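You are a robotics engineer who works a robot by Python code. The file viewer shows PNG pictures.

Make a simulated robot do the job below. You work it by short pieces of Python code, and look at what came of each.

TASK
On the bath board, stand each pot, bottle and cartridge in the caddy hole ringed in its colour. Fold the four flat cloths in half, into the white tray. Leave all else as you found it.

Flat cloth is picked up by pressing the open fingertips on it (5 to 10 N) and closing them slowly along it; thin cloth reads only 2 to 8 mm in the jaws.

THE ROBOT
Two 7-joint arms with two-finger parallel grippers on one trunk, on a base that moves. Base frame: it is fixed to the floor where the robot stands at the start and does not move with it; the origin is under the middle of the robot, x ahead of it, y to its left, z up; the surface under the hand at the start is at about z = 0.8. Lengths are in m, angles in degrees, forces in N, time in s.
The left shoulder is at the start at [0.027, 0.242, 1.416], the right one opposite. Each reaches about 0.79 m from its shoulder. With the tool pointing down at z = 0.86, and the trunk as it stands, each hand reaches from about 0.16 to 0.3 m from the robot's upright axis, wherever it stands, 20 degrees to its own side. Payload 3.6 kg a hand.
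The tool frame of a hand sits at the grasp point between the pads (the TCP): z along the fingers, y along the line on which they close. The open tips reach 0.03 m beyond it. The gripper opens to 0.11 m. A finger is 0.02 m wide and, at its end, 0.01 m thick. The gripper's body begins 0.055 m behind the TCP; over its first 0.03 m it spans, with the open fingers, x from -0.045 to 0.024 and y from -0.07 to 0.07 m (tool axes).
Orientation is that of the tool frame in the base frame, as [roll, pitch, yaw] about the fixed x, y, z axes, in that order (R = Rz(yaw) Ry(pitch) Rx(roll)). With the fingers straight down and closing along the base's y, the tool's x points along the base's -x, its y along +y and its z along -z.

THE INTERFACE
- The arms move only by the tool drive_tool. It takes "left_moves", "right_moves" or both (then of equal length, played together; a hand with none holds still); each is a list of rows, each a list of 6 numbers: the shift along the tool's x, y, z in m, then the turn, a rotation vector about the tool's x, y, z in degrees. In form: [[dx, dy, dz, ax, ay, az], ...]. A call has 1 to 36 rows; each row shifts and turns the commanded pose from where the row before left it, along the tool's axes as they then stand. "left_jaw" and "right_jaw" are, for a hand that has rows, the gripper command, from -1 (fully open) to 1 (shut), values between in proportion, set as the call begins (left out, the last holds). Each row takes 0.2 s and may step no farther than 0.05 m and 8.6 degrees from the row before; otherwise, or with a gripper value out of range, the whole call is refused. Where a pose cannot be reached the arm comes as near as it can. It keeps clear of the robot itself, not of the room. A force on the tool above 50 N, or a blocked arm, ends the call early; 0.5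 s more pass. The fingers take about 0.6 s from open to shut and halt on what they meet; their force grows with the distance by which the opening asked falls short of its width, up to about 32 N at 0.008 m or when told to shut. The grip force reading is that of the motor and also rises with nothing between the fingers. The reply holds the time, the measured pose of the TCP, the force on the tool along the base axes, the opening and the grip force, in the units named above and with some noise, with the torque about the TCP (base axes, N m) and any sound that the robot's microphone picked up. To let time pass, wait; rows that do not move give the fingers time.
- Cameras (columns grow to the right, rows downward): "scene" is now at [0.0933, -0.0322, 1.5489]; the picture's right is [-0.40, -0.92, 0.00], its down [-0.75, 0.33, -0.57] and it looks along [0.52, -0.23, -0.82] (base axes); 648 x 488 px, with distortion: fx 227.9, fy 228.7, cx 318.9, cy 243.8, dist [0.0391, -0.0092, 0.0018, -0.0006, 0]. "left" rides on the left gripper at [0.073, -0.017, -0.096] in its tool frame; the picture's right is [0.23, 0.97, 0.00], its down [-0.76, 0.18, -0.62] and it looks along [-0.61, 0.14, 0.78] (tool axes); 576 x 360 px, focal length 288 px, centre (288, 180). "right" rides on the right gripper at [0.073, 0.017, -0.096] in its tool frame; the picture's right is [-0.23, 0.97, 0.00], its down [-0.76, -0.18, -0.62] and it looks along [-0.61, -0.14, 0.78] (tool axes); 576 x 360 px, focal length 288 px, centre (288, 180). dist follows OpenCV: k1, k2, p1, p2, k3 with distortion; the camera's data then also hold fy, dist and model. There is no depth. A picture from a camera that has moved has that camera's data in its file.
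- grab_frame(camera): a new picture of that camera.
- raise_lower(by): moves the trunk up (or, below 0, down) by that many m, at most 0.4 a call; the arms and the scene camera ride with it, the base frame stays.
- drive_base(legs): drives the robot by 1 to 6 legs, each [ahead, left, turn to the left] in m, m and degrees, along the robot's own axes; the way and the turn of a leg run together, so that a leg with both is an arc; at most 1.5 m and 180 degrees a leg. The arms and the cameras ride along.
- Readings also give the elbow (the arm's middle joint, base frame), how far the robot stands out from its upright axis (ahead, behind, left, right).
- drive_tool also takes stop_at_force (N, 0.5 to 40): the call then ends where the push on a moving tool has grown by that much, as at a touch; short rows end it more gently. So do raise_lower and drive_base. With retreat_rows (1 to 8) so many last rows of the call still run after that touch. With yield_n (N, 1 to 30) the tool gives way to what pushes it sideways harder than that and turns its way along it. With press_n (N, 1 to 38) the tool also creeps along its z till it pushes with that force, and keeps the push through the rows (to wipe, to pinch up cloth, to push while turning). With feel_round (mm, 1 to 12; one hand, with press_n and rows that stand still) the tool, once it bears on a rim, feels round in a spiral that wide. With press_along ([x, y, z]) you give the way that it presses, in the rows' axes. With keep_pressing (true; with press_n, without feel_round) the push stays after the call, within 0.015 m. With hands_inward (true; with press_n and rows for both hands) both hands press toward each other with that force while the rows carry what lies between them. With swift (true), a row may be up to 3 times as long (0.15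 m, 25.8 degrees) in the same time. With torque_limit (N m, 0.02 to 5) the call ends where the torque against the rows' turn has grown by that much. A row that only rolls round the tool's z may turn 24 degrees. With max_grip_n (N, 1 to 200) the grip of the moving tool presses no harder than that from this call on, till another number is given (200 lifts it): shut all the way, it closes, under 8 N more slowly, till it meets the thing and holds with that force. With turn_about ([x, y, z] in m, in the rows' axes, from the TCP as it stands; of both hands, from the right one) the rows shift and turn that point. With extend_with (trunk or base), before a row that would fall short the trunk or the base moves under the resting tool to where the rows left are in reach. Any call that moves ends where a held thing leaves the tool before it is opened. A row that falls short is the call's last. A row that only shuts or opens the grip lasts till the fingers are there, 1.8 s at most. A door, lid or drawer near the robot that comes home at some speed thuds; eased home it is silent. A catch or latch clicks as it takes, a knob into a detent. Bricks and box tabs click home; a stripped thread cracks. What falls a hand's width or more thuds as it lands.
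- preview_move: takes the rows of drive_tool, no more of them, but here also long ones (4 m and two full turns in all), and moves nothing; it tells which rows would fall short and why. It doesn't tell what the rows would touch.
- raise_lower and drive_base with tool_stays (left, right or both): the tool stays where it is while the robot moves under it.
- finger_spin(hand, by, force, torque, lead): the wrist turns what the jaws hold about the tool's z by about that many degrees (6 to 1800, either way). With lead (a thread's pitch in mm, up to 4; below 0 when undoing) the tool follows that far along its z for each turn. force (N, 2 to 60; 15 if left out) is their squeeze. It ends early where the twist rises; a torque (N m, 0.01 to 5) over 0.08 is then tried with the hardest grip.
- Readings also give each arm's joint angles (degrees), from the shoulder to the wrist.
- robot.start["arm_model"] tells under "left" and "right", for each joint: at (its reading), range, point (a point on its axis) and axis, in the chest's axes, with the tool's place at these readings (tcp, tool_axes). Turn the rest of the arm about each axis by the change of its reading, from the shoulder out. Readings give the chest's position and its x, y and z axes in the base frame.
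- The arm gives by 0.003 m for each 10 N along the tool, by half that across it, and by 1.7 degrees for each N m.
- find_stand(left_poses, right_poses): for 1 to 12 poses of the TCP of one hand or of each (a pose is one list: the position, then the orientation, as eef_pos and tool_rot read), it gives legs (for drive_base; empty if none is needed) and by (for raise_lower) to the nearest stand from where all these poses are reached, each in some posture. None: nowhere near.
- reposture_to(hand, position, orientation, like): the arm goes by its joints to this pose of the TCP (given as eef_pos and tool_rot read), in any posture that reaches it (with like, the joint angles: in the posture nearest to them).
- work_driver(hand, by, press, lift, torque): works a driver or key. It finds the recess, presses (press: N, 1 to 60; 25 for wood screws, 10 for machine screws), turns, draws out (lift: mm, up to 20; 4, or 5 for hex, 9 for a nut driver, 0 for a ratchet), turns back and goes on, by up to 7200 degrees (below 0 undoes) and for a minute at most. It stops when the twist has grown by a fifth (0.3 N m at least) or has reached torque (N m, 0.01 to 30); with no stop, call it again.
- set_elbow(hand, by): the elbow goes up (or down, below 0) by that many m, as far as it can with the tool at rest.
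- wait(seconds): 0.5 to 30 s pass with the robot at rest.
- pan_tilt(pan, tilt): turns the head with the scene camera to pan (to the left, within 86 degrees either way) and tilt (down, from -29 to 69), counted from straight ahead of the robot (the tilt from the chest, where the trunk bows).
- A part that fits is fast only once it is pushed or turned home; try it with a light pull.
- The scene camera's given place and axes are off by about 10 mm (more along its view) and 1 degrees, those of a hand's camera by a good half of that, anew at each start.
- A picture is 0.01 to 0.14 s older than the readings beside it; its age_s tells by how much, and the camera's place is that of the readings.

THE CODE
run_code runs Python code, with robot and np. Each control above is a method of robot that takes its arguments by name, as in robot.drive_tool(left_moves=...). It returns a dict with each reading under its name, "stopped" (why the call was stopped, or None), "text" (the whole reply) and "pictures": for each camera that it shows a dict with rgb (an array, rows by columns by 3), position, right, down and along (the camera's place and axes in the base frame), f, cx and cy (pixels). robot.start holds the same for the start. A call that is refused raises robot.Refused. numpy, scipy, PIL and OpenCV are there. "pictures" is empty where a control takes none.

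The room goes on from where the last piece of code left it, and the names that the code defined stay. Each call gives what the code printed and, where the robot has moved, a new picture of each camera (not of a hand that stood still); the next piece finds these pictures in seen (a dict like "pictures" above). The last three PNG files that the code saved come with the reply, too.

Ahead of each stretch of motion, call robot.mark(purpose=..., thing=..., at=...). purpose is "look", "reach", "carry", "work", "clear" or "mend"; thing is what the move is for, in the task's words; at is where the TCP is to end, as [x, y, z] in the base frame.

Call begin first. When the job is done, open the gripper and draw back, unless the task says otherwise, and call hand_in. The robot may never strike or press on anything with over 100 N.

Request:
begin()

```text
The code runs in /workdir/runs/start0.
clock: 0.0
left_eef_pos: [0.3489, -0.0177, 1.0403]
left_tool_rot: [179.7, 0.3, 180.0]
left_contact_force: [0.0, 0.0, 0.0]
left_wrist_torque: [0.0, 0.0, 0.0]
left_opening: 0.11
left_finger_force: 0.1
left_joint angles: [57.5, 9.5, -85.9, 93.9, 92.3, -110.3, 118.7]
left_elbow: [0.2889, 0.2652, 1.245]
right_eef_pos: [0.3347, -0.3343, 1.0237]
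right_tool_rot: [179.8, -0.4, -179.9]
right_contact_force: [0.0, 0.0, 0.0]
right_wrist_torque: [0.0, 0.0, 0.0]
right_opening: 0.11
right_finger_force: 0.1
right_joint angles: [1.9, 22.4, 1.4, 113.0, 144.2, 148.3, 127.5]
right_elbow: [0.0602, -0.3609, 1.128]
trunk travel left (down, up): [-0.53, 0.233]
robot x, y, heading: [-0.0017, -0.0018, 0.0]
stands out: [0.41, 0.27, 0.32, 0.42]
chest position: [0.0075, -0.0001, 1.4163]
chest axes: [[0.9998, 0.0, -0.0197], [0.0, 1.0, 0.0001], [0.0197, -0.0001, 0.9998]]
head pan, tilt: [-23.5, 55.2]
at 0 s; pictures: scene, right, left
```

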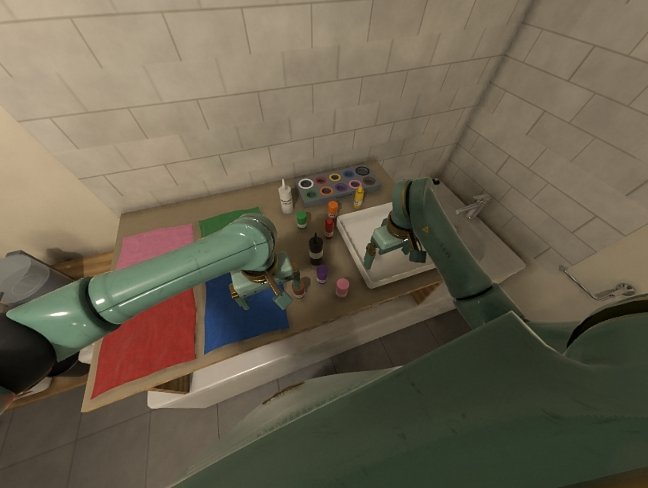

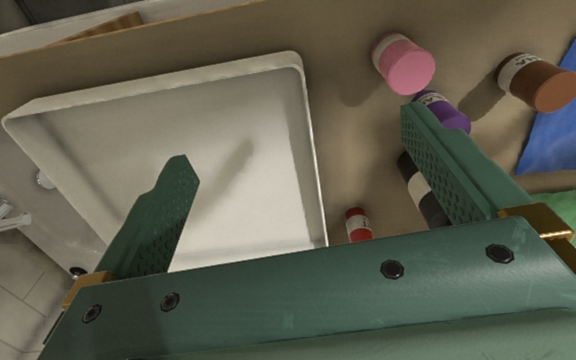

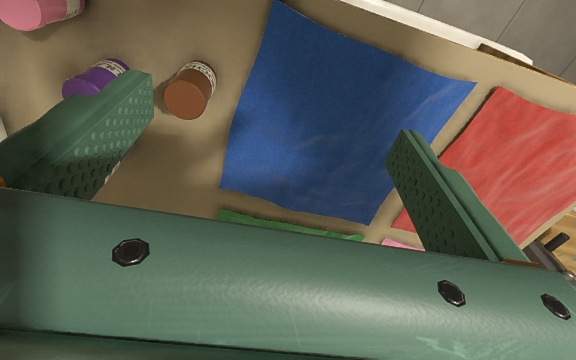

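```python
from PIL import Image
import cv2, json
s=robot.start
print(s.keys())
for k,v in s.items():
    if k not in('pictures','text'): print(k,v)
for c,p in s['pictures'].items():
    print(c,{k:v for k,v in p.items() if k!='rgb'})
im=s['pictures']['scene']['rgb']
Image.fromarray(im[140:330,250:470]).resize((220*5,190*5),Image.BICUBIC).save('a.png')
Image.fromarray(im[180:430,60:330]).resize((270*4,250*4),Image.BICUBIC).save('b.png')
print([m for m in dir(robot) if not m.startswith('_')])
```

```text
dict_keys(['stopped', 'text', 'clock', 'left_eef_pos', 'left_tool_rot', 'left_contact_force', 'left_wrist_torque', 'left_opening', 'left_finger_force', 'left_joint angles', 'left_elbow', 'right_eef_pos', 'right_tool_rot', 'right_contact_force', 'right_wrist_torque', 'right_opening', 'right_finger_force', 'right_joint angles', 'right_elbow', 'trunk travel left (down, up)', 'robot x, y, heading', 'stands out', 'chest position', 'chest axes', 'head pan, tilt', 'pictures', 'arm_model'])
stopped None
clock 0.0
left_eef_pos [0.3489, -0.0177, 1.0403]
left_tool_rot [179.7, 0.3, 180.0]
left_contact_force [0.0, 0.0, 0.0]
left_wrist_torque [0.0, 0.0, 0.0]
left_opening 0.11
left_finger_force 0.1
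left_joint angles [57.5, 9.5, -85.9, 93.9, 92.3, -110.3, 118.7]
left_elbow [0.2889, 0.2652, 1.245]
right_eef_pos [0.3347, -0.3343, 1.0237]
right_tool_rot [179.8, -0.4, -179.9]
right_contact_force [0.0, 0.0, 0.0]
right_wrist_torque [0.0, 0.0, 0.0]
right_opening 0.11
right_finger_force 0.1
right_joint angles [1.9, 22.4, 1.4, 113.0, 144.2, 148.3, 127.5]
right_elbow [0.0602, -0.3609, 1.128]
trunk travel left (down, up) [-0.53, 0.233]
robot x, y, heading [-0.0017, -0.0018, 0.0]
stands out [0.41, 0.27, 0.32, 0.42]
chest position [0.0075, -0.0001, 1.4163]
chest axes [[0.9998, 0.0, -0.0197], [0.0, 1.0, 0.0001], [0.0197, -0.0001, 0.9998]]
head pan, tilt [-23.5, 55.2]
arm_model {'left': {'at': [57.55, 9.49, -85.88, 93.85, 92.28, -110.34, 118.73], 'range': [[-66.0, 170.0], [-23.0, 147.0], [-147.0, 147.0], [2.0, 144.0], [-164.0, 164.0], [-164.0, 164.0], [-172.0, 172.0]], 'point': [[0.0195, 0.1738, 0.0002], [0.0195, 0.2419, 0.0002], [0.0974, 0.2573, -0.0493], [0.2844, 0.2646, -0.1656], [0.3201, 0.176, -0.1803], [0.3438, -0.0184, -0.1787], [0.3452, -0.0181, -0.2337]], 'axis': [[0.0, -1.0, 0.0001], [0.5363, 0.0001, 0.844], [-0.8325, -0.1649, 0.529], [-0.5249, -0.0709, -0.8482], [-0.121, 0.9926, -0.0081], [-0.7714, 0.4138, 0.4835], [-0.0247, -0.0054, 0.9997]], 'slides': [False, False, False, False, False, False, False], 'tcp': [0.3485, -0.0174, -0.3687], 'tool_axes': [[-0.9997, 0.0003, -0.0247], [0.0002, 1.0, 0.0054], [0.0247, 0.0054, -0.9997]]}, 'right': {'at': [1.93, 22.38, 1.42, 112.98, 144.16, 148.31, 127.52], 'range': [[-66.0, 170.0], [-23.0, 147.0], [-147.0, 147.0], [2.0, 144.0], [-164.0, 164.0], [-164.0, 164.0], [-172.0, 172.0]], 'point': [[0.0195, -0.1735, 0.0003], [0.0195, -0.2416, 0.0003], [0.0225, -0.2772, -0.0862], [0.0585, -0.361, -0.2868], [0.1543, -0.3598, -0.2742], [0.332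, -0.3348, -0.1957], [0.3327, -0.3346, -0.2507]], 'axis': [[0.0, -1.0, 0.0001], [-0.9994, 0.0, -0.034], [0.0314, -0.3808, -0.9241], [-0.0377, -0.9244, 0.3796], [0.9072, 0.1276, 0.4008], [0.6926, 0.5304, -0.4888], [0.0136, 0.0037, -0.9999]], 'slides': [False, False, False, False, False, False, False], 'tcp': [0.3346, -0.3341, -0.3857], 'tool_axes': [[-0.9999, -0.0018, -0.0136], [-0.0019, 1.0, 0.0037], [0.0136, 0.0037, -0.9999]]}}
scene {'position': array([ 0.0933, -0.0322,  1.5489]), 'right': array([-0.3991, -0.9169,  0.    ]), 'down': array([-0.7534,  0.3279, -0.57  ]), 'along': array([ 0.5226, -0.2275, -0.8216]), 'f': 227.9, 'cx': 318.9, 'cy': 243.8, 'fy': 228.7, 'dist': array([ 0.0391, -0.0092,  0.0018, -0.0006,  0.    ]), 'model': 'radial', 'age_s': 0.038}
right {'position': array([ 0.2623, -0.3185,  1.1189]), 'right': array([0.2271, 0.9739, 0.002 ]), 'down': array([ 0.7652, -0.1797,  0.6182]), 'along': array([ 0.6024, -0.1388, -0.7861]), 'f': 287.6, 'cx': 288.0, 'cy': 180.0, 'age_s': 0.036}
left {'position': array([ 0.275 , -0.0348,  1.1364]), 'right': array([-0.2253,  0.9743,  0.0037]), 'down': array([0.7586, 0.1731, 0.6281]), 'along': array([ 0.6113,  0.1443, -0.7781]), 'f': 287.6, 'cx': 288.0, 'cy': 180.0, 'age_s': 0.048}
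['Refused', 'start']
at 0 s; pictures: a.png, b.png
```

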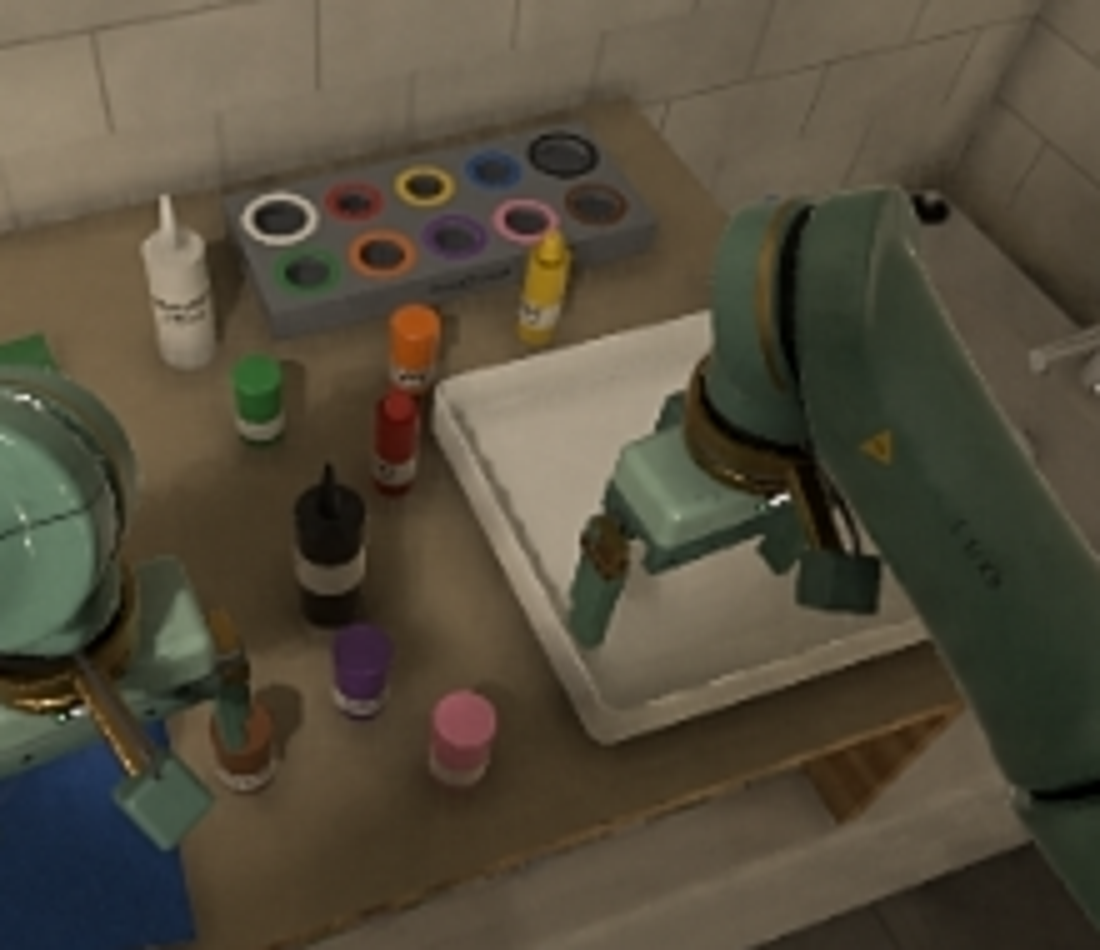

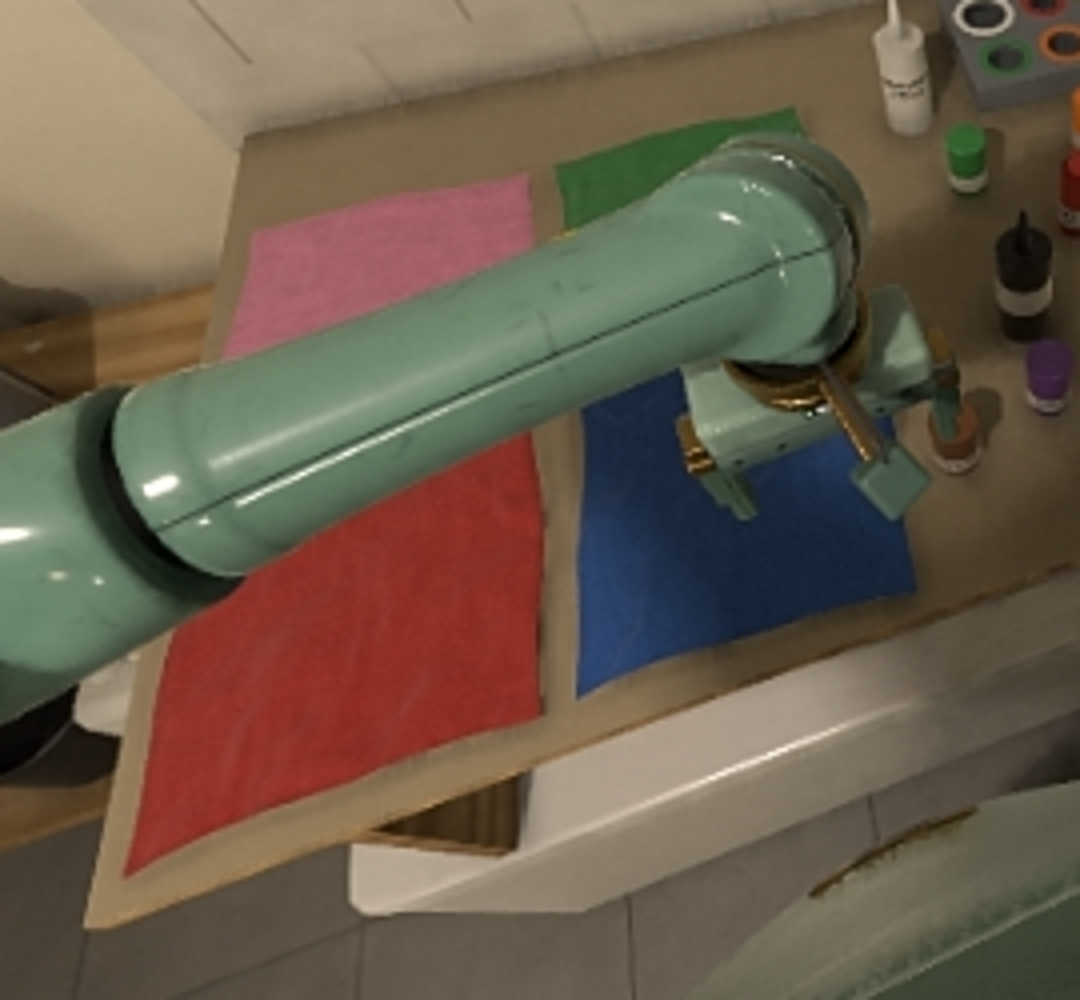

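```python
from scipy.spatial.transform import Rotation as Rot
np.set_printoptions(precision=4,suppress=True,linewidth=150)
def camR(p): return np.stack([p['right'],p['down'],p['along']],1)
def Kd(p):
    K=np.array([[p['f'],0,p['cx']],[0,p.get('fy',p['f']),p['cy']],[0,0,1.]])
    return K,np.array(p.get('dist',np.zeros(5)),float)
def ray(p,u,v):
    K,d=Kd(p)
    x=cv2.undistortPoints(np.array([[[u,v]]],float),K,d)[0,0]
    r=camR(p)@np.array([x[0],x[1],1.]); return r/np.linalg.norm(r)
def onz(p,u,v,z):
    r=ray(p,u,v); o=np.array(p['position']); return o+r*(z-o[2])/r[2]
def proj(p,P):
    P=np.atleast_2d(np.array(P,float)); K,d=Kd(p)
    c=(P-p['position'])@camR(p)
    x=c[:,0]/c[:,2];y=c[:,1]/c[:,2];r2=x*x+y*y
    k=1+d[0]*r2+d[1]*r2*r2+d[4]*r2**3
    xd=x*k+2*d[2]*x*y+d[3]*(r2+2*x*x); yd=y*k+d[2]*(r2+2*y*y)+2*d[3]*x*y
    o=np.stack([K[0,0]*xd+K[0,2],K[1,1]*yd+K[1,2]],1)
    o[c[:,2]<=0]=-1e4
    return o
def tri(obs):
    A=np.zeros((3,3));b=np.zeros(3)
    for p,u,v in obs:
        r=ray(p,u,v);M=np.eye(3)-np.outer(r,r);A+=M;b+=M@p['position']
    X=np.linalg.solve(A,b)
    return X,[np.round(proj(p,X)[0]-[u,v],1) for p,u,v in obs]
def ortho(p,z,xr,yr,res=0.001,grid=0.05,name=None):
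    xs=np.arange(xr[1],xr[0],-res); ys=np.arange(yr[1],yr[0],-res)
    X,Y=np.meshgrid(xs,ys,indexing='ij')
    uv=proj(p,np.stack([X.ravel(),Y.ravel(),np.full(X.size,z)],1)).astype(np.float32)
    im=cv2.remap(np.ascontiguousarray(p['rgb']),uv[:,0].reshape(X.shape),uv[:,1].reshape(X.shape),cv2.INTER_CUBIC)
    im=np.clip(im,0,255).astype(np.uint8)
    if grid:
        ov=im.copy()
        for x in np.arange(np.ceil(xr[0]/grid)*grid,xr[1],grid):
            r=int(round((xr[1]-x)/res)); cv2.line(ov,(0,r),(im.shape[1],r),(255,255,255),1)
        for y in np.arange(np.ceil(yr[0]/grid)*grid,yr[1],grid):
            c=int(round((yr[1]-y)/res)); cv2.line(ov,(c,0),(c,im.shape[0]),(255,255,255),1)
        im=cv2.addWeighted(ov,0.3,im,0.7,0)
        for x in np.arange(np.ceil(xr[0]/grid)*grid,xr[1],grid):
            r=int(round((xr[1]-x)/res)); cv2.putText(im,'%.2f'%x,(0,r-2),0,0.4,(255,255,0),1)
        for y in np.arange(np.ceil(yr[0]/grid)*grid,yr[1],grid):
            c=int(round((yr[1]-y)/res)); cv2.putText(im,'%.2f'%y,(c-15,12),0,0.4,(255,255,0),1)
    if name: Image.fromarray(im).save(name)
    return im
def grab(cam,n=1):
    ps=[robot.grab_frame(camera=cam)['pictures'][cam] for i in range(n)]
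    p=dict(ps[-1]); p['rgb']=np.mean([q['rgb'].astype(np.float32) for q in ps],0).round().astype(np.uint8); return p
def crop(p,u0,v0,u1,v1,k,name,gain=1.0,pts=None):
    im=np.clip(p['rgb'][v0:v1,u0:u1].astype(np.float32)*gain,0,255).astype(np.uint8)
    im=cv2.resize(im,None,fx=k,fy=k,interpolation=cv2.INTER_CUBIC)
    st=10 if k>=5 else (20 if k>=3 else 50)
    for u in range((u0//st+1)*st,u1,st):
        c=int((u-u0+0.5)*k); cv2.line(im,(c,0),(c,6),(255,255,0),1); cv2.putText(im,str(u),(c-12,18),0,0.35,(255,255,0),1)
    for v in range((v0//st+1)*st,v1,st):
        r=int((v-v0+0.5)*k); cv2.line(im,(0,r),(6,r),(255,255,0),1); cv2.putText(im,str(v),(8,r+4),0,0.35,(255,255,0),1)
    if pts is not None:
        for u,v in pts: cv2.circle(im,(int((u-u0+.5)*k),int((v-v0+.5)*k)),1,(0,255,255),-1)
    Image.fromarray(im).save(name)
S0=grab('scene',6); L0=grab('left',3); R0=grab('right',3)
ortho(S0,0.8,(0.1,0.9),(-0.7,0.7),0.001,name='a.png')
crop(L0,0,0,576,360,2,'b.png');crop(R0,0,0,576,360,2,'c.png')
```

```text
at 0 s; pictures: a.png, b.png, c.png
```

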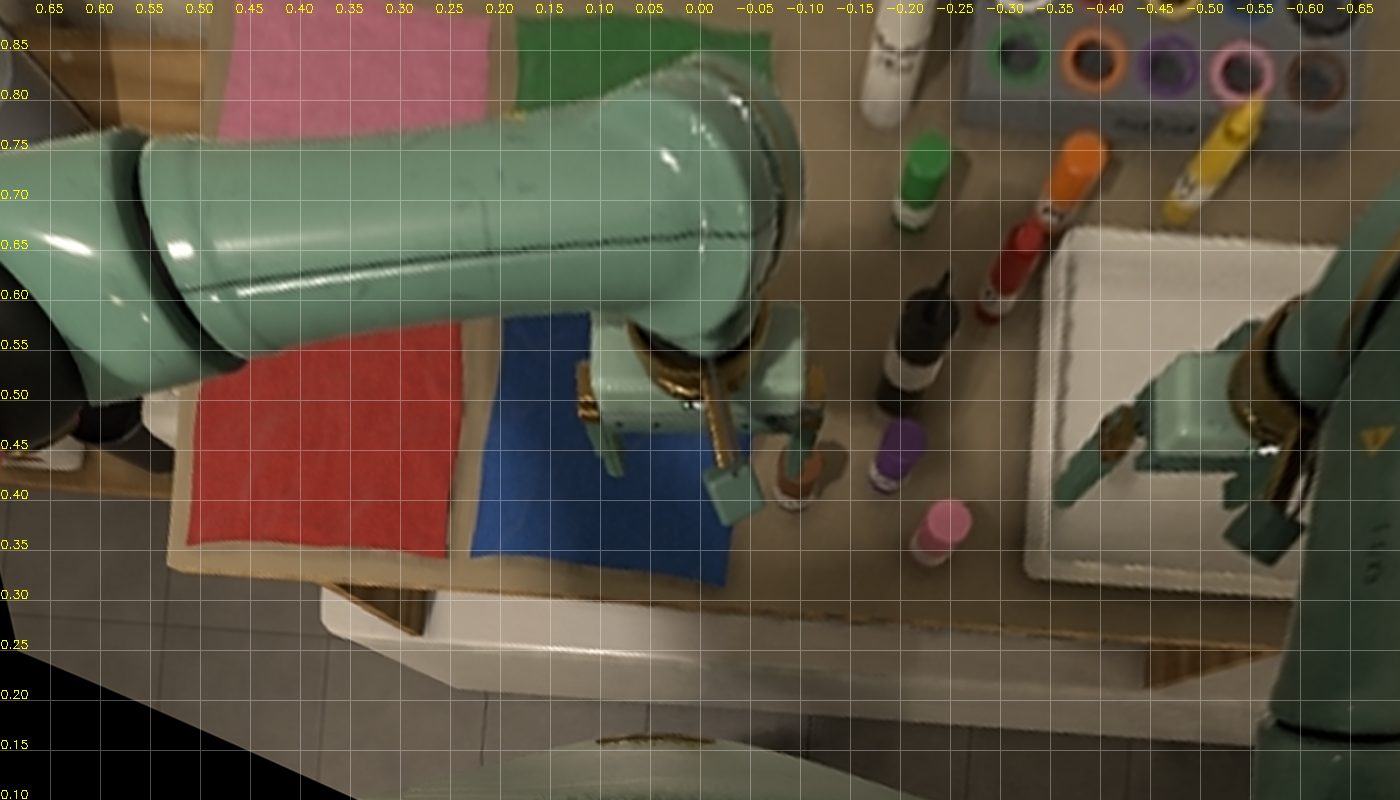

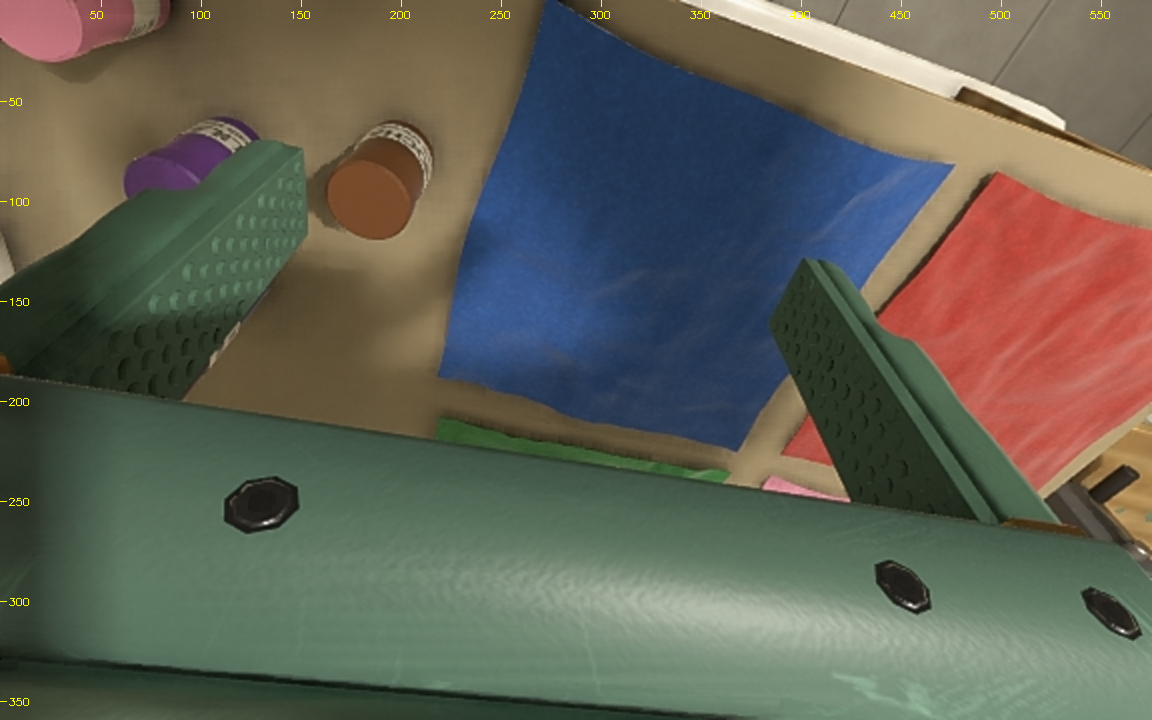

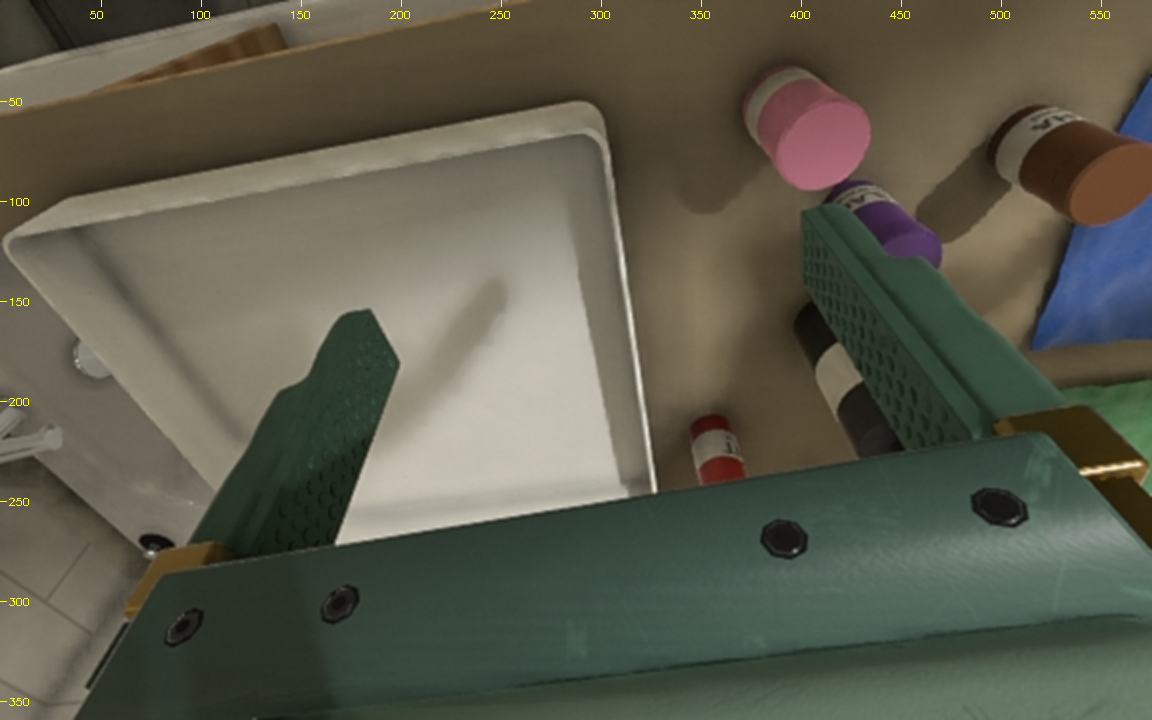

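```python
crop(S0,270,155,390,305,8,'a.png',1.4)
ortho(S0,0.8,(0.2,1.1),(-0.8,0.6),0.001,name='b.png')
crop(S0,80,200,310,420,5,'c.png',1.2)
print(tri([(S0,204.4,353.9),(L0,477,81.5)]))
print(tri([(S0,195.3,358.5),(L0,498,85.5)]))
print(tri([(L0,219,187.5),(R0,516,173.5)]))
print(tri([(S0,342.5,284.2),(R0,411,69.5)]))
print(tri([(L0,184,98.5),(R0,559,90)]))
```

```text
(array([0.3539, 0.2407, 0.7617]), [array([0.4, 0.6]), array([-0.1,  1.6])])
(array([0.3503, 0.2649, 0.7691]), [array([0.3, 0.4]), array([-0.1,  1.2])])
(array([ 0.5628, -0.0706,  0.8106]), [array([ 0.6, -2.4]), array([0.5, 2.7])])
(array([ 0.3598, -0.2308,  0.8589]), [array([-0.6, -1.5]), array([-0.4, -6.3])])
(array([ 0.4084, -0.1063,  0.8703]), [array([-0.1,  0.5]), array([ 0. , -0.6])])
at 0 s; pictures: a.png, b.png, c.png
```

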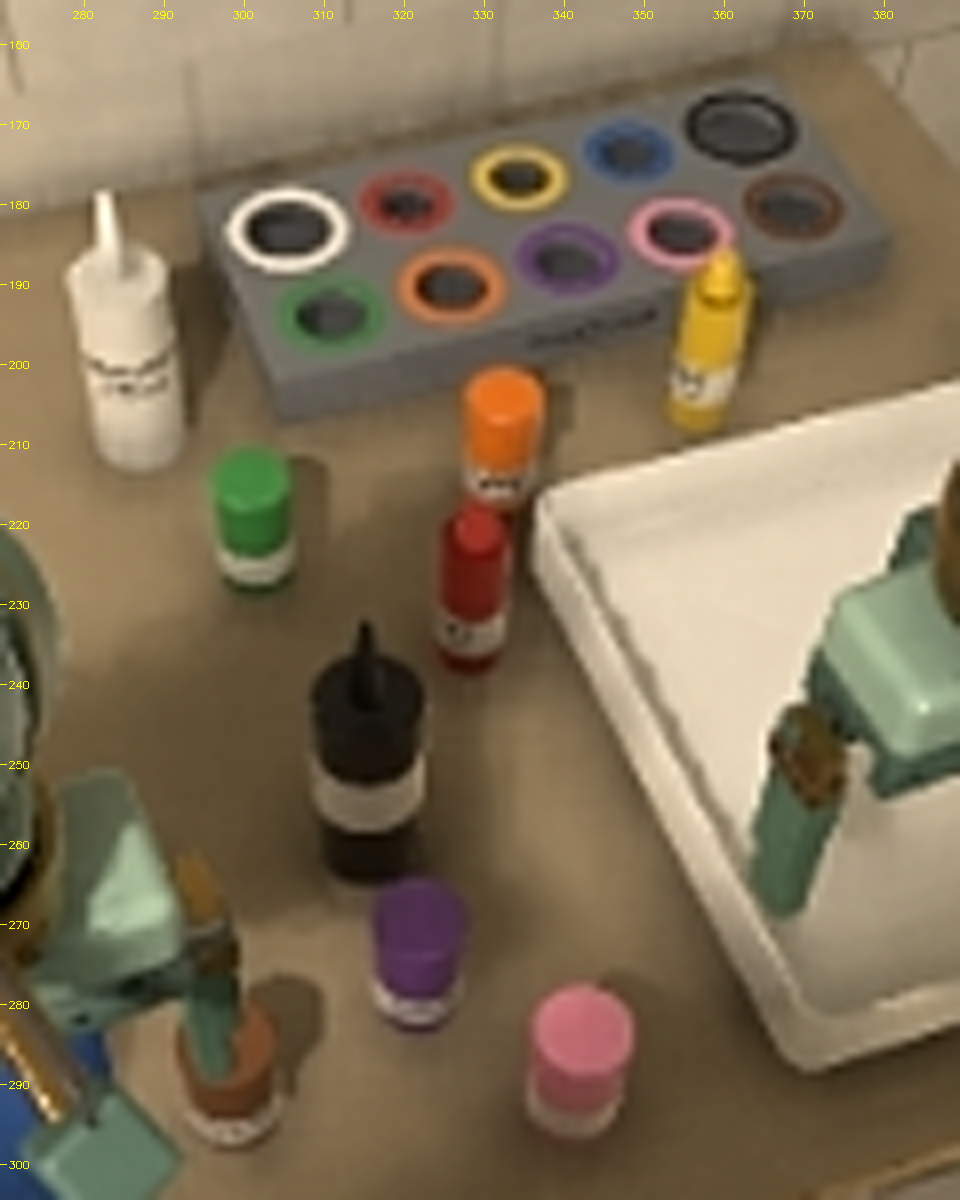

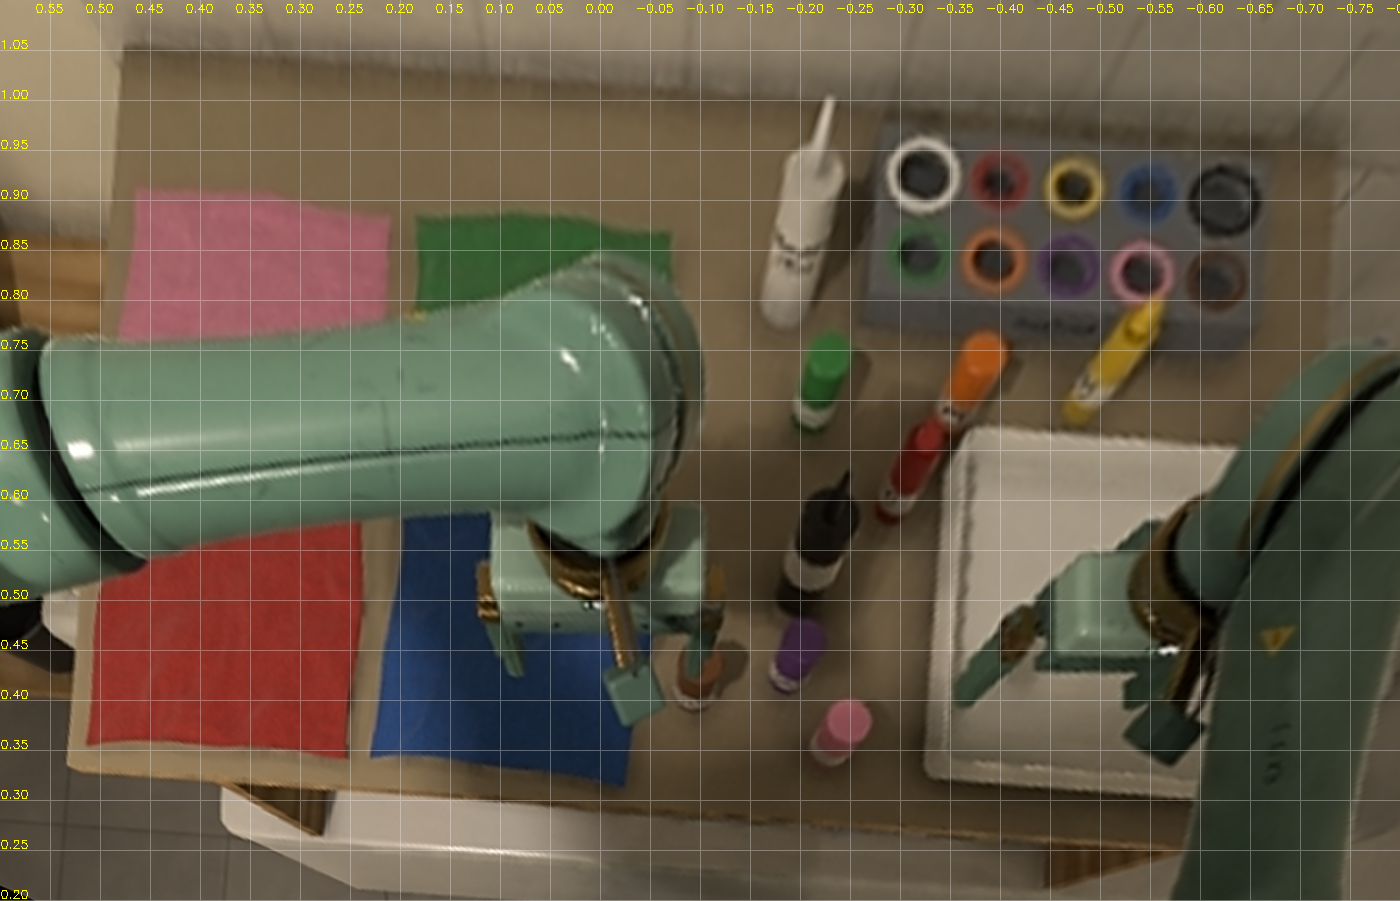

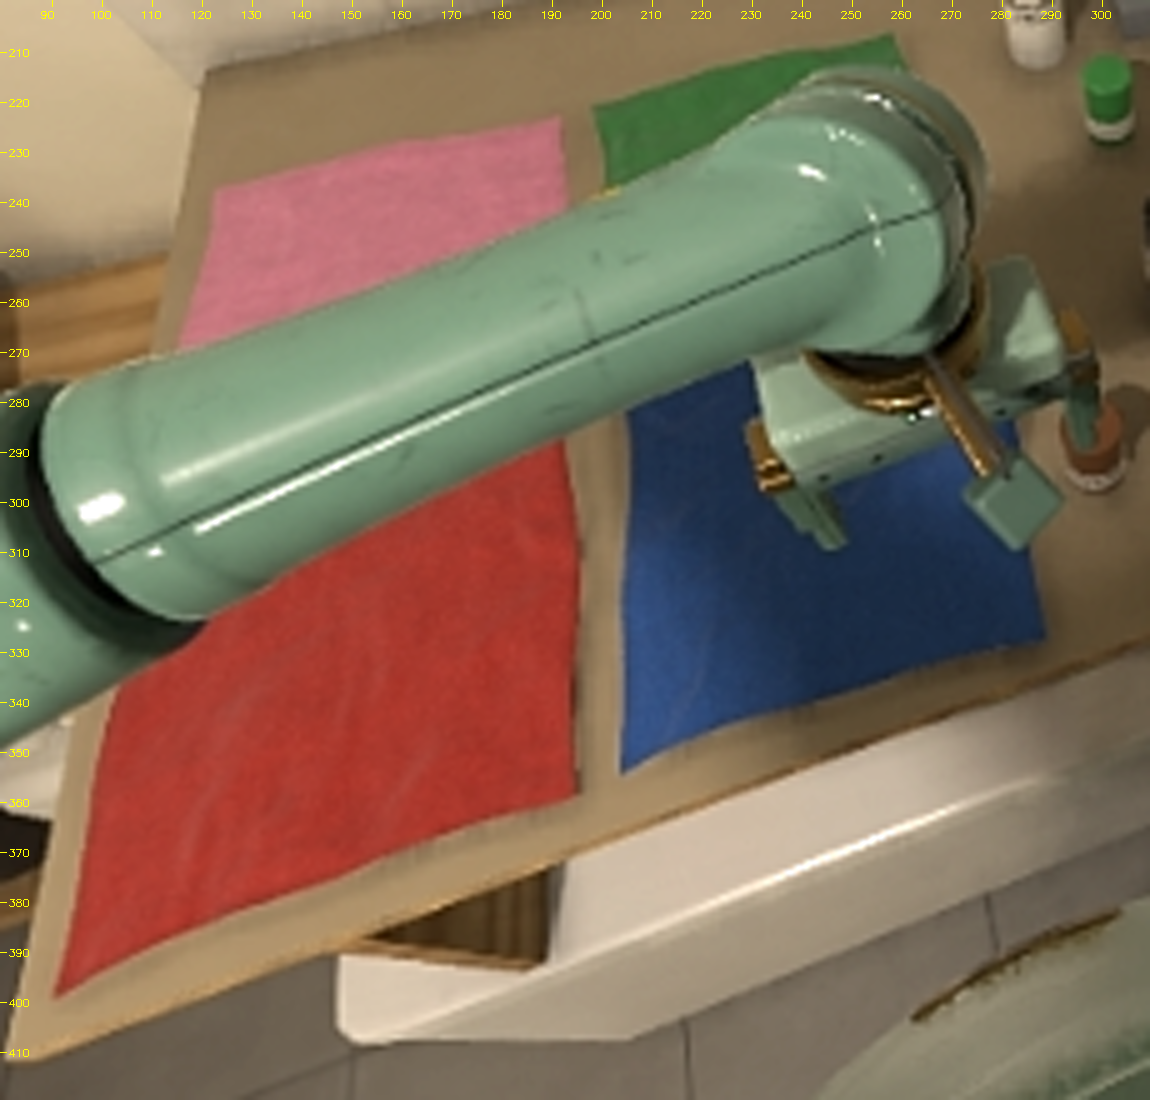

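```python
def Rm(rpy): return Rot.from_euler('xyz',rpy,degrees=True).as_matrix()
def rpy(R): return Rot.from_matrix(R).as_euler('xyz',degrees=True)
RD=Rm([180,0,180])
def Rtool(yaw=0,tilt=0):
    # tilt>0: fingers point forward (away from the camera side)
    return Rot.from_euler('z',yaw,degrees=True).as_matrix()@Rot.from_euler('y',-tilt,degrees=True).as_matrix()@RD
print(Rtool(0,30))
def pose(p,R): return [float(x) for x in list(p)+list(rpy(R))]
for t in (0,15,30,45):
  for P in ([0.886,-0.31,0.93],[0.86,-0.6,0.95],[0.81,-0.31,0.88],[0.355,-0.233,0.87]):
    r=robot.find_stand(right_poses=[pose(P,Rtool(0,t))])
    print(t,P,{k:v for k,v in r.items() if k in('legs','by','text')} if r else r)
```

```text
[[-0.866  0.     0.5  ]
 [ 0.     1.     0.   ]
 [-0.5    0.    -0.866]]
0 [0.886, -0.31, 0.93] {'text': 'legs: None\nby: None', 'legs': None, 'by': None}
0 [0.86, -0.6, 0.95] {'text': 'legs: None\nby: None', 'legs': None, 'by': None}
0 [0.81, -0.31, 0.88] {'text': 'legs: [[0.0, -0.15, 0.0], [0.0, 0.0, 30.0]]\nby: -0.5', 'legs': [[0.0, -0.15, 0.0], [0.0, 0.0, 30.0]], 'by': -0.5}
0 [0.355, -0.233, 0.87] {'text': 'legs: []\nby: 0.0', 'legs': [], 'by': 0.0}
15 [0.886, -0.31, 0.93] {'text': 'legs: None\nby: None', 'legs': None, 'by': None}
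15 [0.86, -0.6, 0.95] {'text': 'legs: None\nby: None', 'legs': None, 'by': None}
15 [0.81, -0.31, 0.88] {'text': 'legs: [[0.0, -0.15, 0.0], [0.0, 0.0, 30.0]]\nby: -0.5', 'legs': [[0.0, -0.15, 0.0], [0.0, 0.0, 30.0]], 'by': -0.5}
15 [0.355, -0.233, 0.87] {'text': 'legs: []\nby: 0.0', 'legs': [], 'by': 0.0}
30 [0.886, -0.31, 0.93] {'text': 'legs: [[0.0, -0.15, 0.0], [0.0, 0.0, 30.0]]\nby: -0.5', 'legs': [[0.0, -0.15, 0.0], [0.0, 0.0, 30.0]], 'by': -0.5}
30 [0.86, -0.6, 0.95] {'text': 'legs: [[0.0, -0.375, 0.0], [0.0, 0.0, 30.0]]\nby: -0.4', 'legs': [[0.0, -0.375, 0.0], [0.0, 0.0, 30.0]], 'by': -0.4}
30 [0.81, -0.31, 0.88] {'text': 'legs: [[0.0, -0.075, 0.0], [0.0, 0.0, 30.0]]\nby: -0.4', 'legs': [[0.0, -0.075, 0.0], [0.0, 0.0, 30.0]], 'by': -0.4}
30 [0.355, -0.233, 0.87] {'text': 'legs: []\nby: 0.0', 'legs': [], 'by': 0.0}
45 [0.886, -0.31, 0.93] {'text': 'legs: [[0.0, -0.15, 0.0], [0.0, 0.0, 30.0]]\nby: -0.5', 'legs': [[0.0, -0.15, 0.0], [0.0, 0.0, 30.0]], 'by': -0.5}
45 [0.86, -0.6, 0.95] {'text': 'legs: [[0.0, -0.375, 0.0], [0.0, 0.0, 30.0]]\nby: -0.5', 'legs': [[0.0, -0.375, 0.0], [0.0, 0.0, 30.0]], 'by': -0.5}
45 [0.81, -0.31, 0.88] {'text': 'legs: [[0.0, 0.0, 15.0]]\nby: -0.5', 'legs': [[0.0, 0.0, 15.0]], 'by': -0.5}
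45 [0.355, -0.233, 0.87] {'text': 'legs: []\nby: 0.0', 'legs': [], 'by': 0.0}
at 0 s; pictures: scene
```

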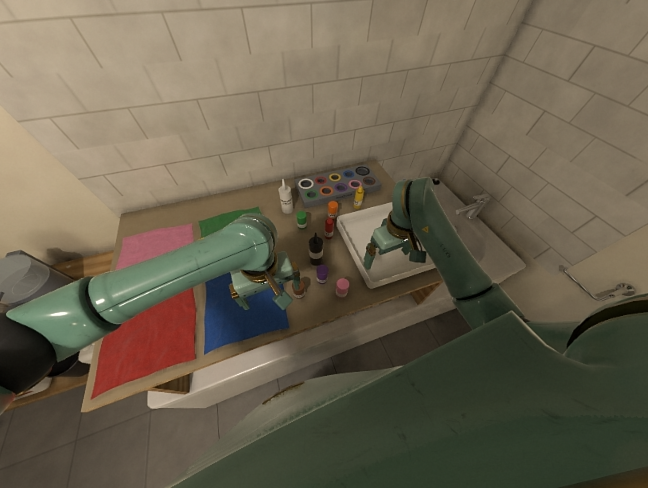

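```python
import time
t0=time.time()
def fs(**k):
    r=robot.find_stand(**k); return r['legs'],r['by']
for x in (0.45,0.5,0.55,0.6,0.63,0.66,0.69,0.72,0.75,0.78):
    print(x,fs(right_poses=[pose([x,-0.242,0.83],Rtool(0,0))]), fs(right_poses=[pose([x,-0.10,0.83],Rtool(90,0))],left_poses=[pose([x,0.10,0.83],Rtool(-90,0))]))
print(time.time()-t0)
r=robot.preview_move(right_moves=[[-0.35,0.09,0.19,0,0,0]])
print(r['text'])
r=robot.preview_move(right_moves=[[-0.45,0.09,0.19,0,0,0]])
print(r['text'])
```

```text
0.45 ([], -0.2) ([], -0.2)
0.5 ([], -0.2) ([], -0.3)
0.55 ([], -0.3) ([], -0.3)
0.6 ([], -0.4) ([], -0.4)
0.63 ([], -0.5) ([], -0.5)
0.66 ([], -0.5) ([], -0.5)
0.69 ([[0.0, 0.0, 15.0]], -0.5) ([], -0.5)
0.72 ([[0.0, 0.0, 15.0]], -0.5) ([], -0.5)
0.75 ([[0.0, -0.075, 0.0], [0.0, 0.0, 30.0]], -0.5) (None, None)
0.78 ([[0.0, -0.075, 0.0], [0.0, 0.0, 30.0]], -0.5) (None, None)
3.466423988342285
right hand would fall short: row 1 (row 1: the arm is stretched; short by 0.169 m and 0.0 degrees; the last pose is in reach with the trunk moved by -0.4 m; with extend_with the robot looks for a place from which the rows are in reach)
right hand would fall short: row 1 (row 1: the arm is stretched; short by 0.258 m and 0.0 degrees; no clear posture reaches the last pose from here; it does with the base 0.2 m ahead and 0.0 to the left and the trunk moved by -0.3; with extend_with the robot looks for a place from which the rows are in reach)
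at 0 s; pictures: scene
```

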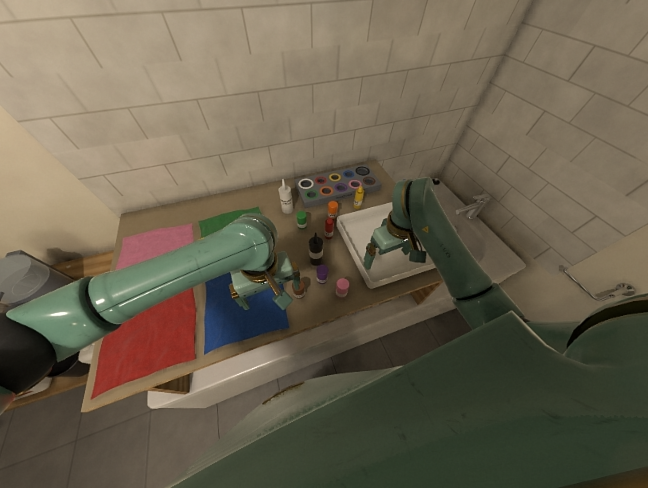

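```python
from scipy.optimize import least_squares
AM=s['arm_model']
def fk(h,q,full=False):
    m=AM[h]; R=np.eye(3); t=np.zeros(3); pts=[]; axs=[]
    for i in range(7):
        a=np.array(m['axis'][i]); a=a/np.linalg.norm(a); p=np.array(m['point'][i])
        pts.append(R@p+t); axs.append(R@a)
        Ri=Rot.from_rotvec(a*np.radians(q[i]-m['at'][i])).as_matrix()
        t=R@(p-Ri@p)+t; R=R@Ri
    P=R@np.array(m['tcp'])+t; Rt=R@np.array(m['tool_axes']).T
    return (P,Rt,np.array(pts),np.array(axs)) if full else (P,Rt)
for h in('left','right'):
    P,Rt,pts,axs=fk(h,[0]*7,True); print(h,P,'\n',Rt,'\n',pts,'\n',axs)
    P,Rt=fk(h,AM[h]['at']); C=np.array(s['chest axes']).T
    print(C@P+s['chest position'],rpy(C@Rt))
for z in (0.83,0.9,1.0):
  for yaw in (0,90,-90):
    lo,hi=0.55,0.9
    for i in range(6):
        mid=(lo+hi)/2
        l,b=fs(right_poses=[pose([mid,-0.242,z],Rtool(yaw,0))])
        if l==[]: lo=mid;bb=b
        else: hi=mid
    print(z,yaw,lo,bb)
```

```text
left [ 0.0198  0.2419 -0.7898] 
 [[-1.     -0.0001  0.0004]
 [-0.0001  1.     -0.    ]
 [-0.0004 -0.     -1.    ]] 
 [[ 0.0195  0.1738  0.0002]
 [ 0.0195  0.2419  0.0002]
 [ 0.0195  0.2419 -0.0934]
 [ 0.0488  0.2419 -0.3118]
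 [ 0.0197  0.2419 -0.4039]
 [ 0.0198  0.2419 -0.5998]
 [ 0.0198  0.2419 -0.6548]] 
 [[ 0.     -1.      0.0001]
 [ 1.      0.      0.0003]
 [-0.0003  0.      1.    ]
 [-0.     -1.      0.    ]
 [-0.0004 -0.      1.    ]
 [-0.0001 -0.8659  0.5002]
 [-0.0004  0.      1.    ]]
[ 0.3487 -0.0175  1.0408] [179.685    0.2865 179.9818]
right [ 0.0199 -0.2416 -0.7897] 
 [[-1.     -0.0001  0.0005]
 [-0.0001  1.     -0.    ]
 [-0.0005 -0.     -1.    ]] 
 [[ 0.0195 -0.1735  0.0003]
 [ 0.0195 -0.2416  0.0003]
 [ 0.0196 -0.2416 -0.0933]
 [ 0.0488 -0.2415 -0.3117]
 [ 0.0197 -0.2416 -0.4038]
 [ 0.0197 -0.2416 -0.5997]
 [ 0.0198 -0.2416 -0.6547]] 
 [[ 0.     -1.      0.0001]
 [-1.      0.     -0.0003]
 [ 0.0003 -0.0001 -1.    ]
 [ 0.     -1.      0.    ]
 [ 0.0004 -0.     -1.    ]
 [ 0.0002 -0.866  -0.5001]
 [ 0.0005 -0.     -1.    ]]
[ 0.3344 -0.3342  1.0241] [ 179.7809   -0.3493 -179.8955]
0.83 0 0.659375 -0.5
0.83 90 0.659375 -0.5
0.83 -90 0.659375 -0.5
0.9 0 0.63203125 -0.5
0.9 90 0.63203125 -0.5
0.9 -90 0.63203125 -0.5
1.0 0 0.58828125 -0.4
1.0 90 0.58828125 -0.4
1.0 -90 0.58828125 -0.4
at 0 s; pictures: scene
```

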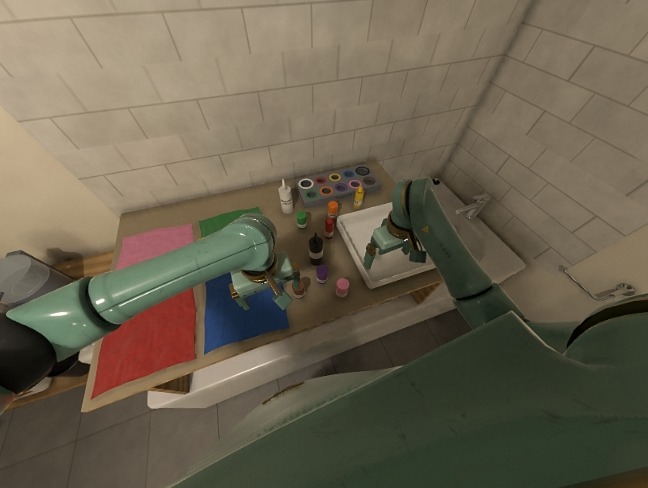

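```python
def lim(fn,lo=0.45,hi=0.95,n=7):
    bb=None
    for i in range(n):
        mid=(lo+hi)/2
        l,b=fn(mid)
        if l==[]: lo=mid;bb=b
        else: hi=mid
    return round(lo,3),bb
for y in (0.1,0,-0.1,-0.17,-0.242,-0.35,-0.5):
    print(y,[lim(lambda x:fs(right_poses=[pose([x,y,z],Rtool(0,0))])) for z in (0.7,0.83,0.95)])
```

```text
0.1 [(0.536, -0.5), (0.509, -0.5), (0.45, None)]
0 [(0.61, -0.5), (0.595, -0.5), (0.536, -0.4)]
-0.1 [(0.653, -0.5), (0.641, -0.5), (0.583, -0.4)]
-0.17 [(0.673, -0.5), (0.657, -0.5), (0.602, -0.4)]
-0.242 [(0.68, -0.5), (0.661, -0.5), (0.61, -0.4)]
-0.35 [(0.665, -0.5), (0.649, -0.5), (0.595, -0.4)]
-0.5 [(0.602, -0.5), (0.583, -0.5), (0.528, -0.4)]
at 0 s; pictures: scene
```

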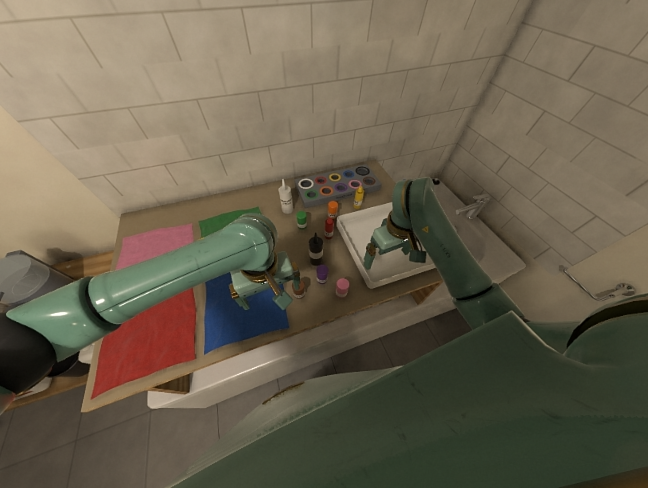

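```python
ST=dict(s); LOG=[]; VIEWS=[]
def upd(r,show=True):
    for k,v in r.items():
        if k not in('pictures',): ST[k]=v
    LOG.append({k:v for k,v in r.items() if k!='pictures'})
    if show: print(r['text'])
    return r
def cur(h): return np.array(ST[h+'_eef_pos'],float),Rm(ST[h+'_tool_rot'])
def keep(p,cam,tag):
    p=dict(p); p['cam']=cam; p['tag']=tag
    p['base']=list(ST['robot x, y, heading']); p['chest']=(np.array(ST['chest position']),np.array(ST['chest axes']).T); p['head']=list(ST['head pan, tilt'])
    if cam!='scene': p['tcp']=cur(cam); p['q']=list(ST[cam+'_joint angles']); p['open']=ST[cam+'_opening']
    V[tag]=p; return p
V={}
keep(S0,'scene','S0');keep(L0,'left','L0');keep(R0,'right','R0')
def snap(cam,tag,n=3):
    rs=[robot.grab_frame(camera=cam) for i in range(n)]
    ps=[r['pictures'][cam] for r in rs]
    upd(rs[-1],False)
    p=dict(ps[-1]); p['rgb']=np.mean([q['rgb'].astype(np.float32) for q in ps],0).round().astype(np.uint8)
    for k in('position','right','down','along'): p[k]=np.mean([q[k] for q in ps],0)
    return keep(p,cam,tag)
def arcleg(x,y,hd):
    x0,y0,h0=ST['robot x, y, heading']; th=np.radians(hd-h0); c,s_=np.cos(np.radians(h0)),np.sin(np.radians(h0))
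    d=np.array([[c,s_],[-s_,c]])@np.array([x-x0,y-y0])
    if abs(th)>1e-4:
        Vm=np.array([[np.sin(th),-(1-np.cos(th))],[1-np.cos(th),np.sin(th)]])/th; d=np.linalg.solve(Vm,d)
    return [float(d[0]),float(d[1]),float(hd-h0)]
leg=arcleg(-0.008,-0.37,30); print(leg)
robot.mark(purpose='reach',thing='pots, bottles and cartridges on the bath board',at=[0.45,-0.49,1.02])
r=upd(robot.drive_base(legs=[leg]))
S1=snap('scene','S1',5);L1=snap('left','L1');R1=snap('right','R1')
```

```text
[-0.10254994087258495, -0.3580999645099187, 30.0]
clock: 3.6
left_eef_pos: [0.3046, -0.2092, 1.0407]
left_tool_rot: [179.7, 0.3, -150.0]
left_contact_force: [0.0, -0.2, -0.3]
left_wrist_torque: [0.03, -0.01, -0.01]
left_opening: 0.11
left_finger_force: 0.0
left_joint angles: [57.6, 9.5, -85.9, 93.9, 92.3, -110.4, 118.8]
left_elbow: [0.111, 0.0049, 1.2451]
right_eef_pos: [0.4512, -0.4903, 1.0234]
right_tool_rot: [179.8, -0.4, -149.8]
right_contact_force: [0.0, 0.0, 0.0]
right_wrist_torque: [0.0, -0.01, 0.0]
right_opening: 0.11
right_finger_force: 0.0
right_joint angles: [2.0, 22.4, 1.4, 112.9, 144.2, 148.3, 127.5]
right_elbow: [0.2269, -0.6511, 1.1281]
trunk travel left (down, up): [-0.53, 0.233]
robot x, y, heading: [-0.009, -0.3685, 30.3]
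stands out: [0.4, 0.28, 0.32, 0.42]
chest position: [0.0005, -0.3653, 1.4162]
chest axes: [[0.8652, 0.501, -0.0194], [-0.5011, 0.8654, 0.0003], [0.0169, 0.0094, 0.9998]]
head pan, tilt: [-23.5, 55.2]
at 4 s; pictures: scene, right, left
```

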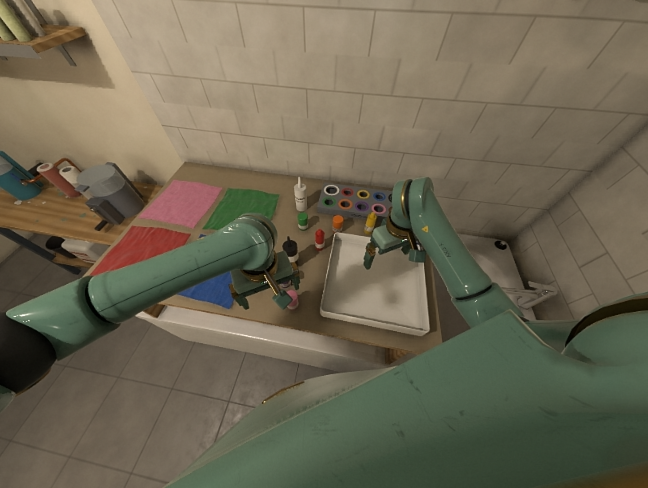

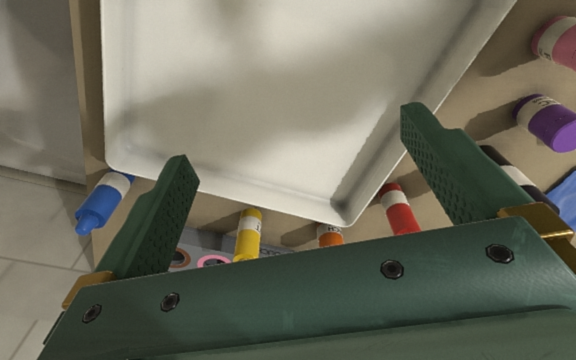

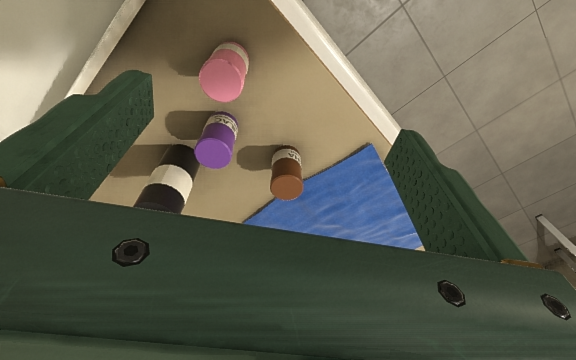

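```python
crop(S1,275,165,405,320,8,'a.png',1.4)
ortho(S1,0.8,(0.2,1.1),(-0.85,0.55),0.001,name='b.png')
crop(R1,0,0,576,360,2,'c.png',1.2)
```

```text
at 4 s; pictures: a.png, b.png, c.png
```

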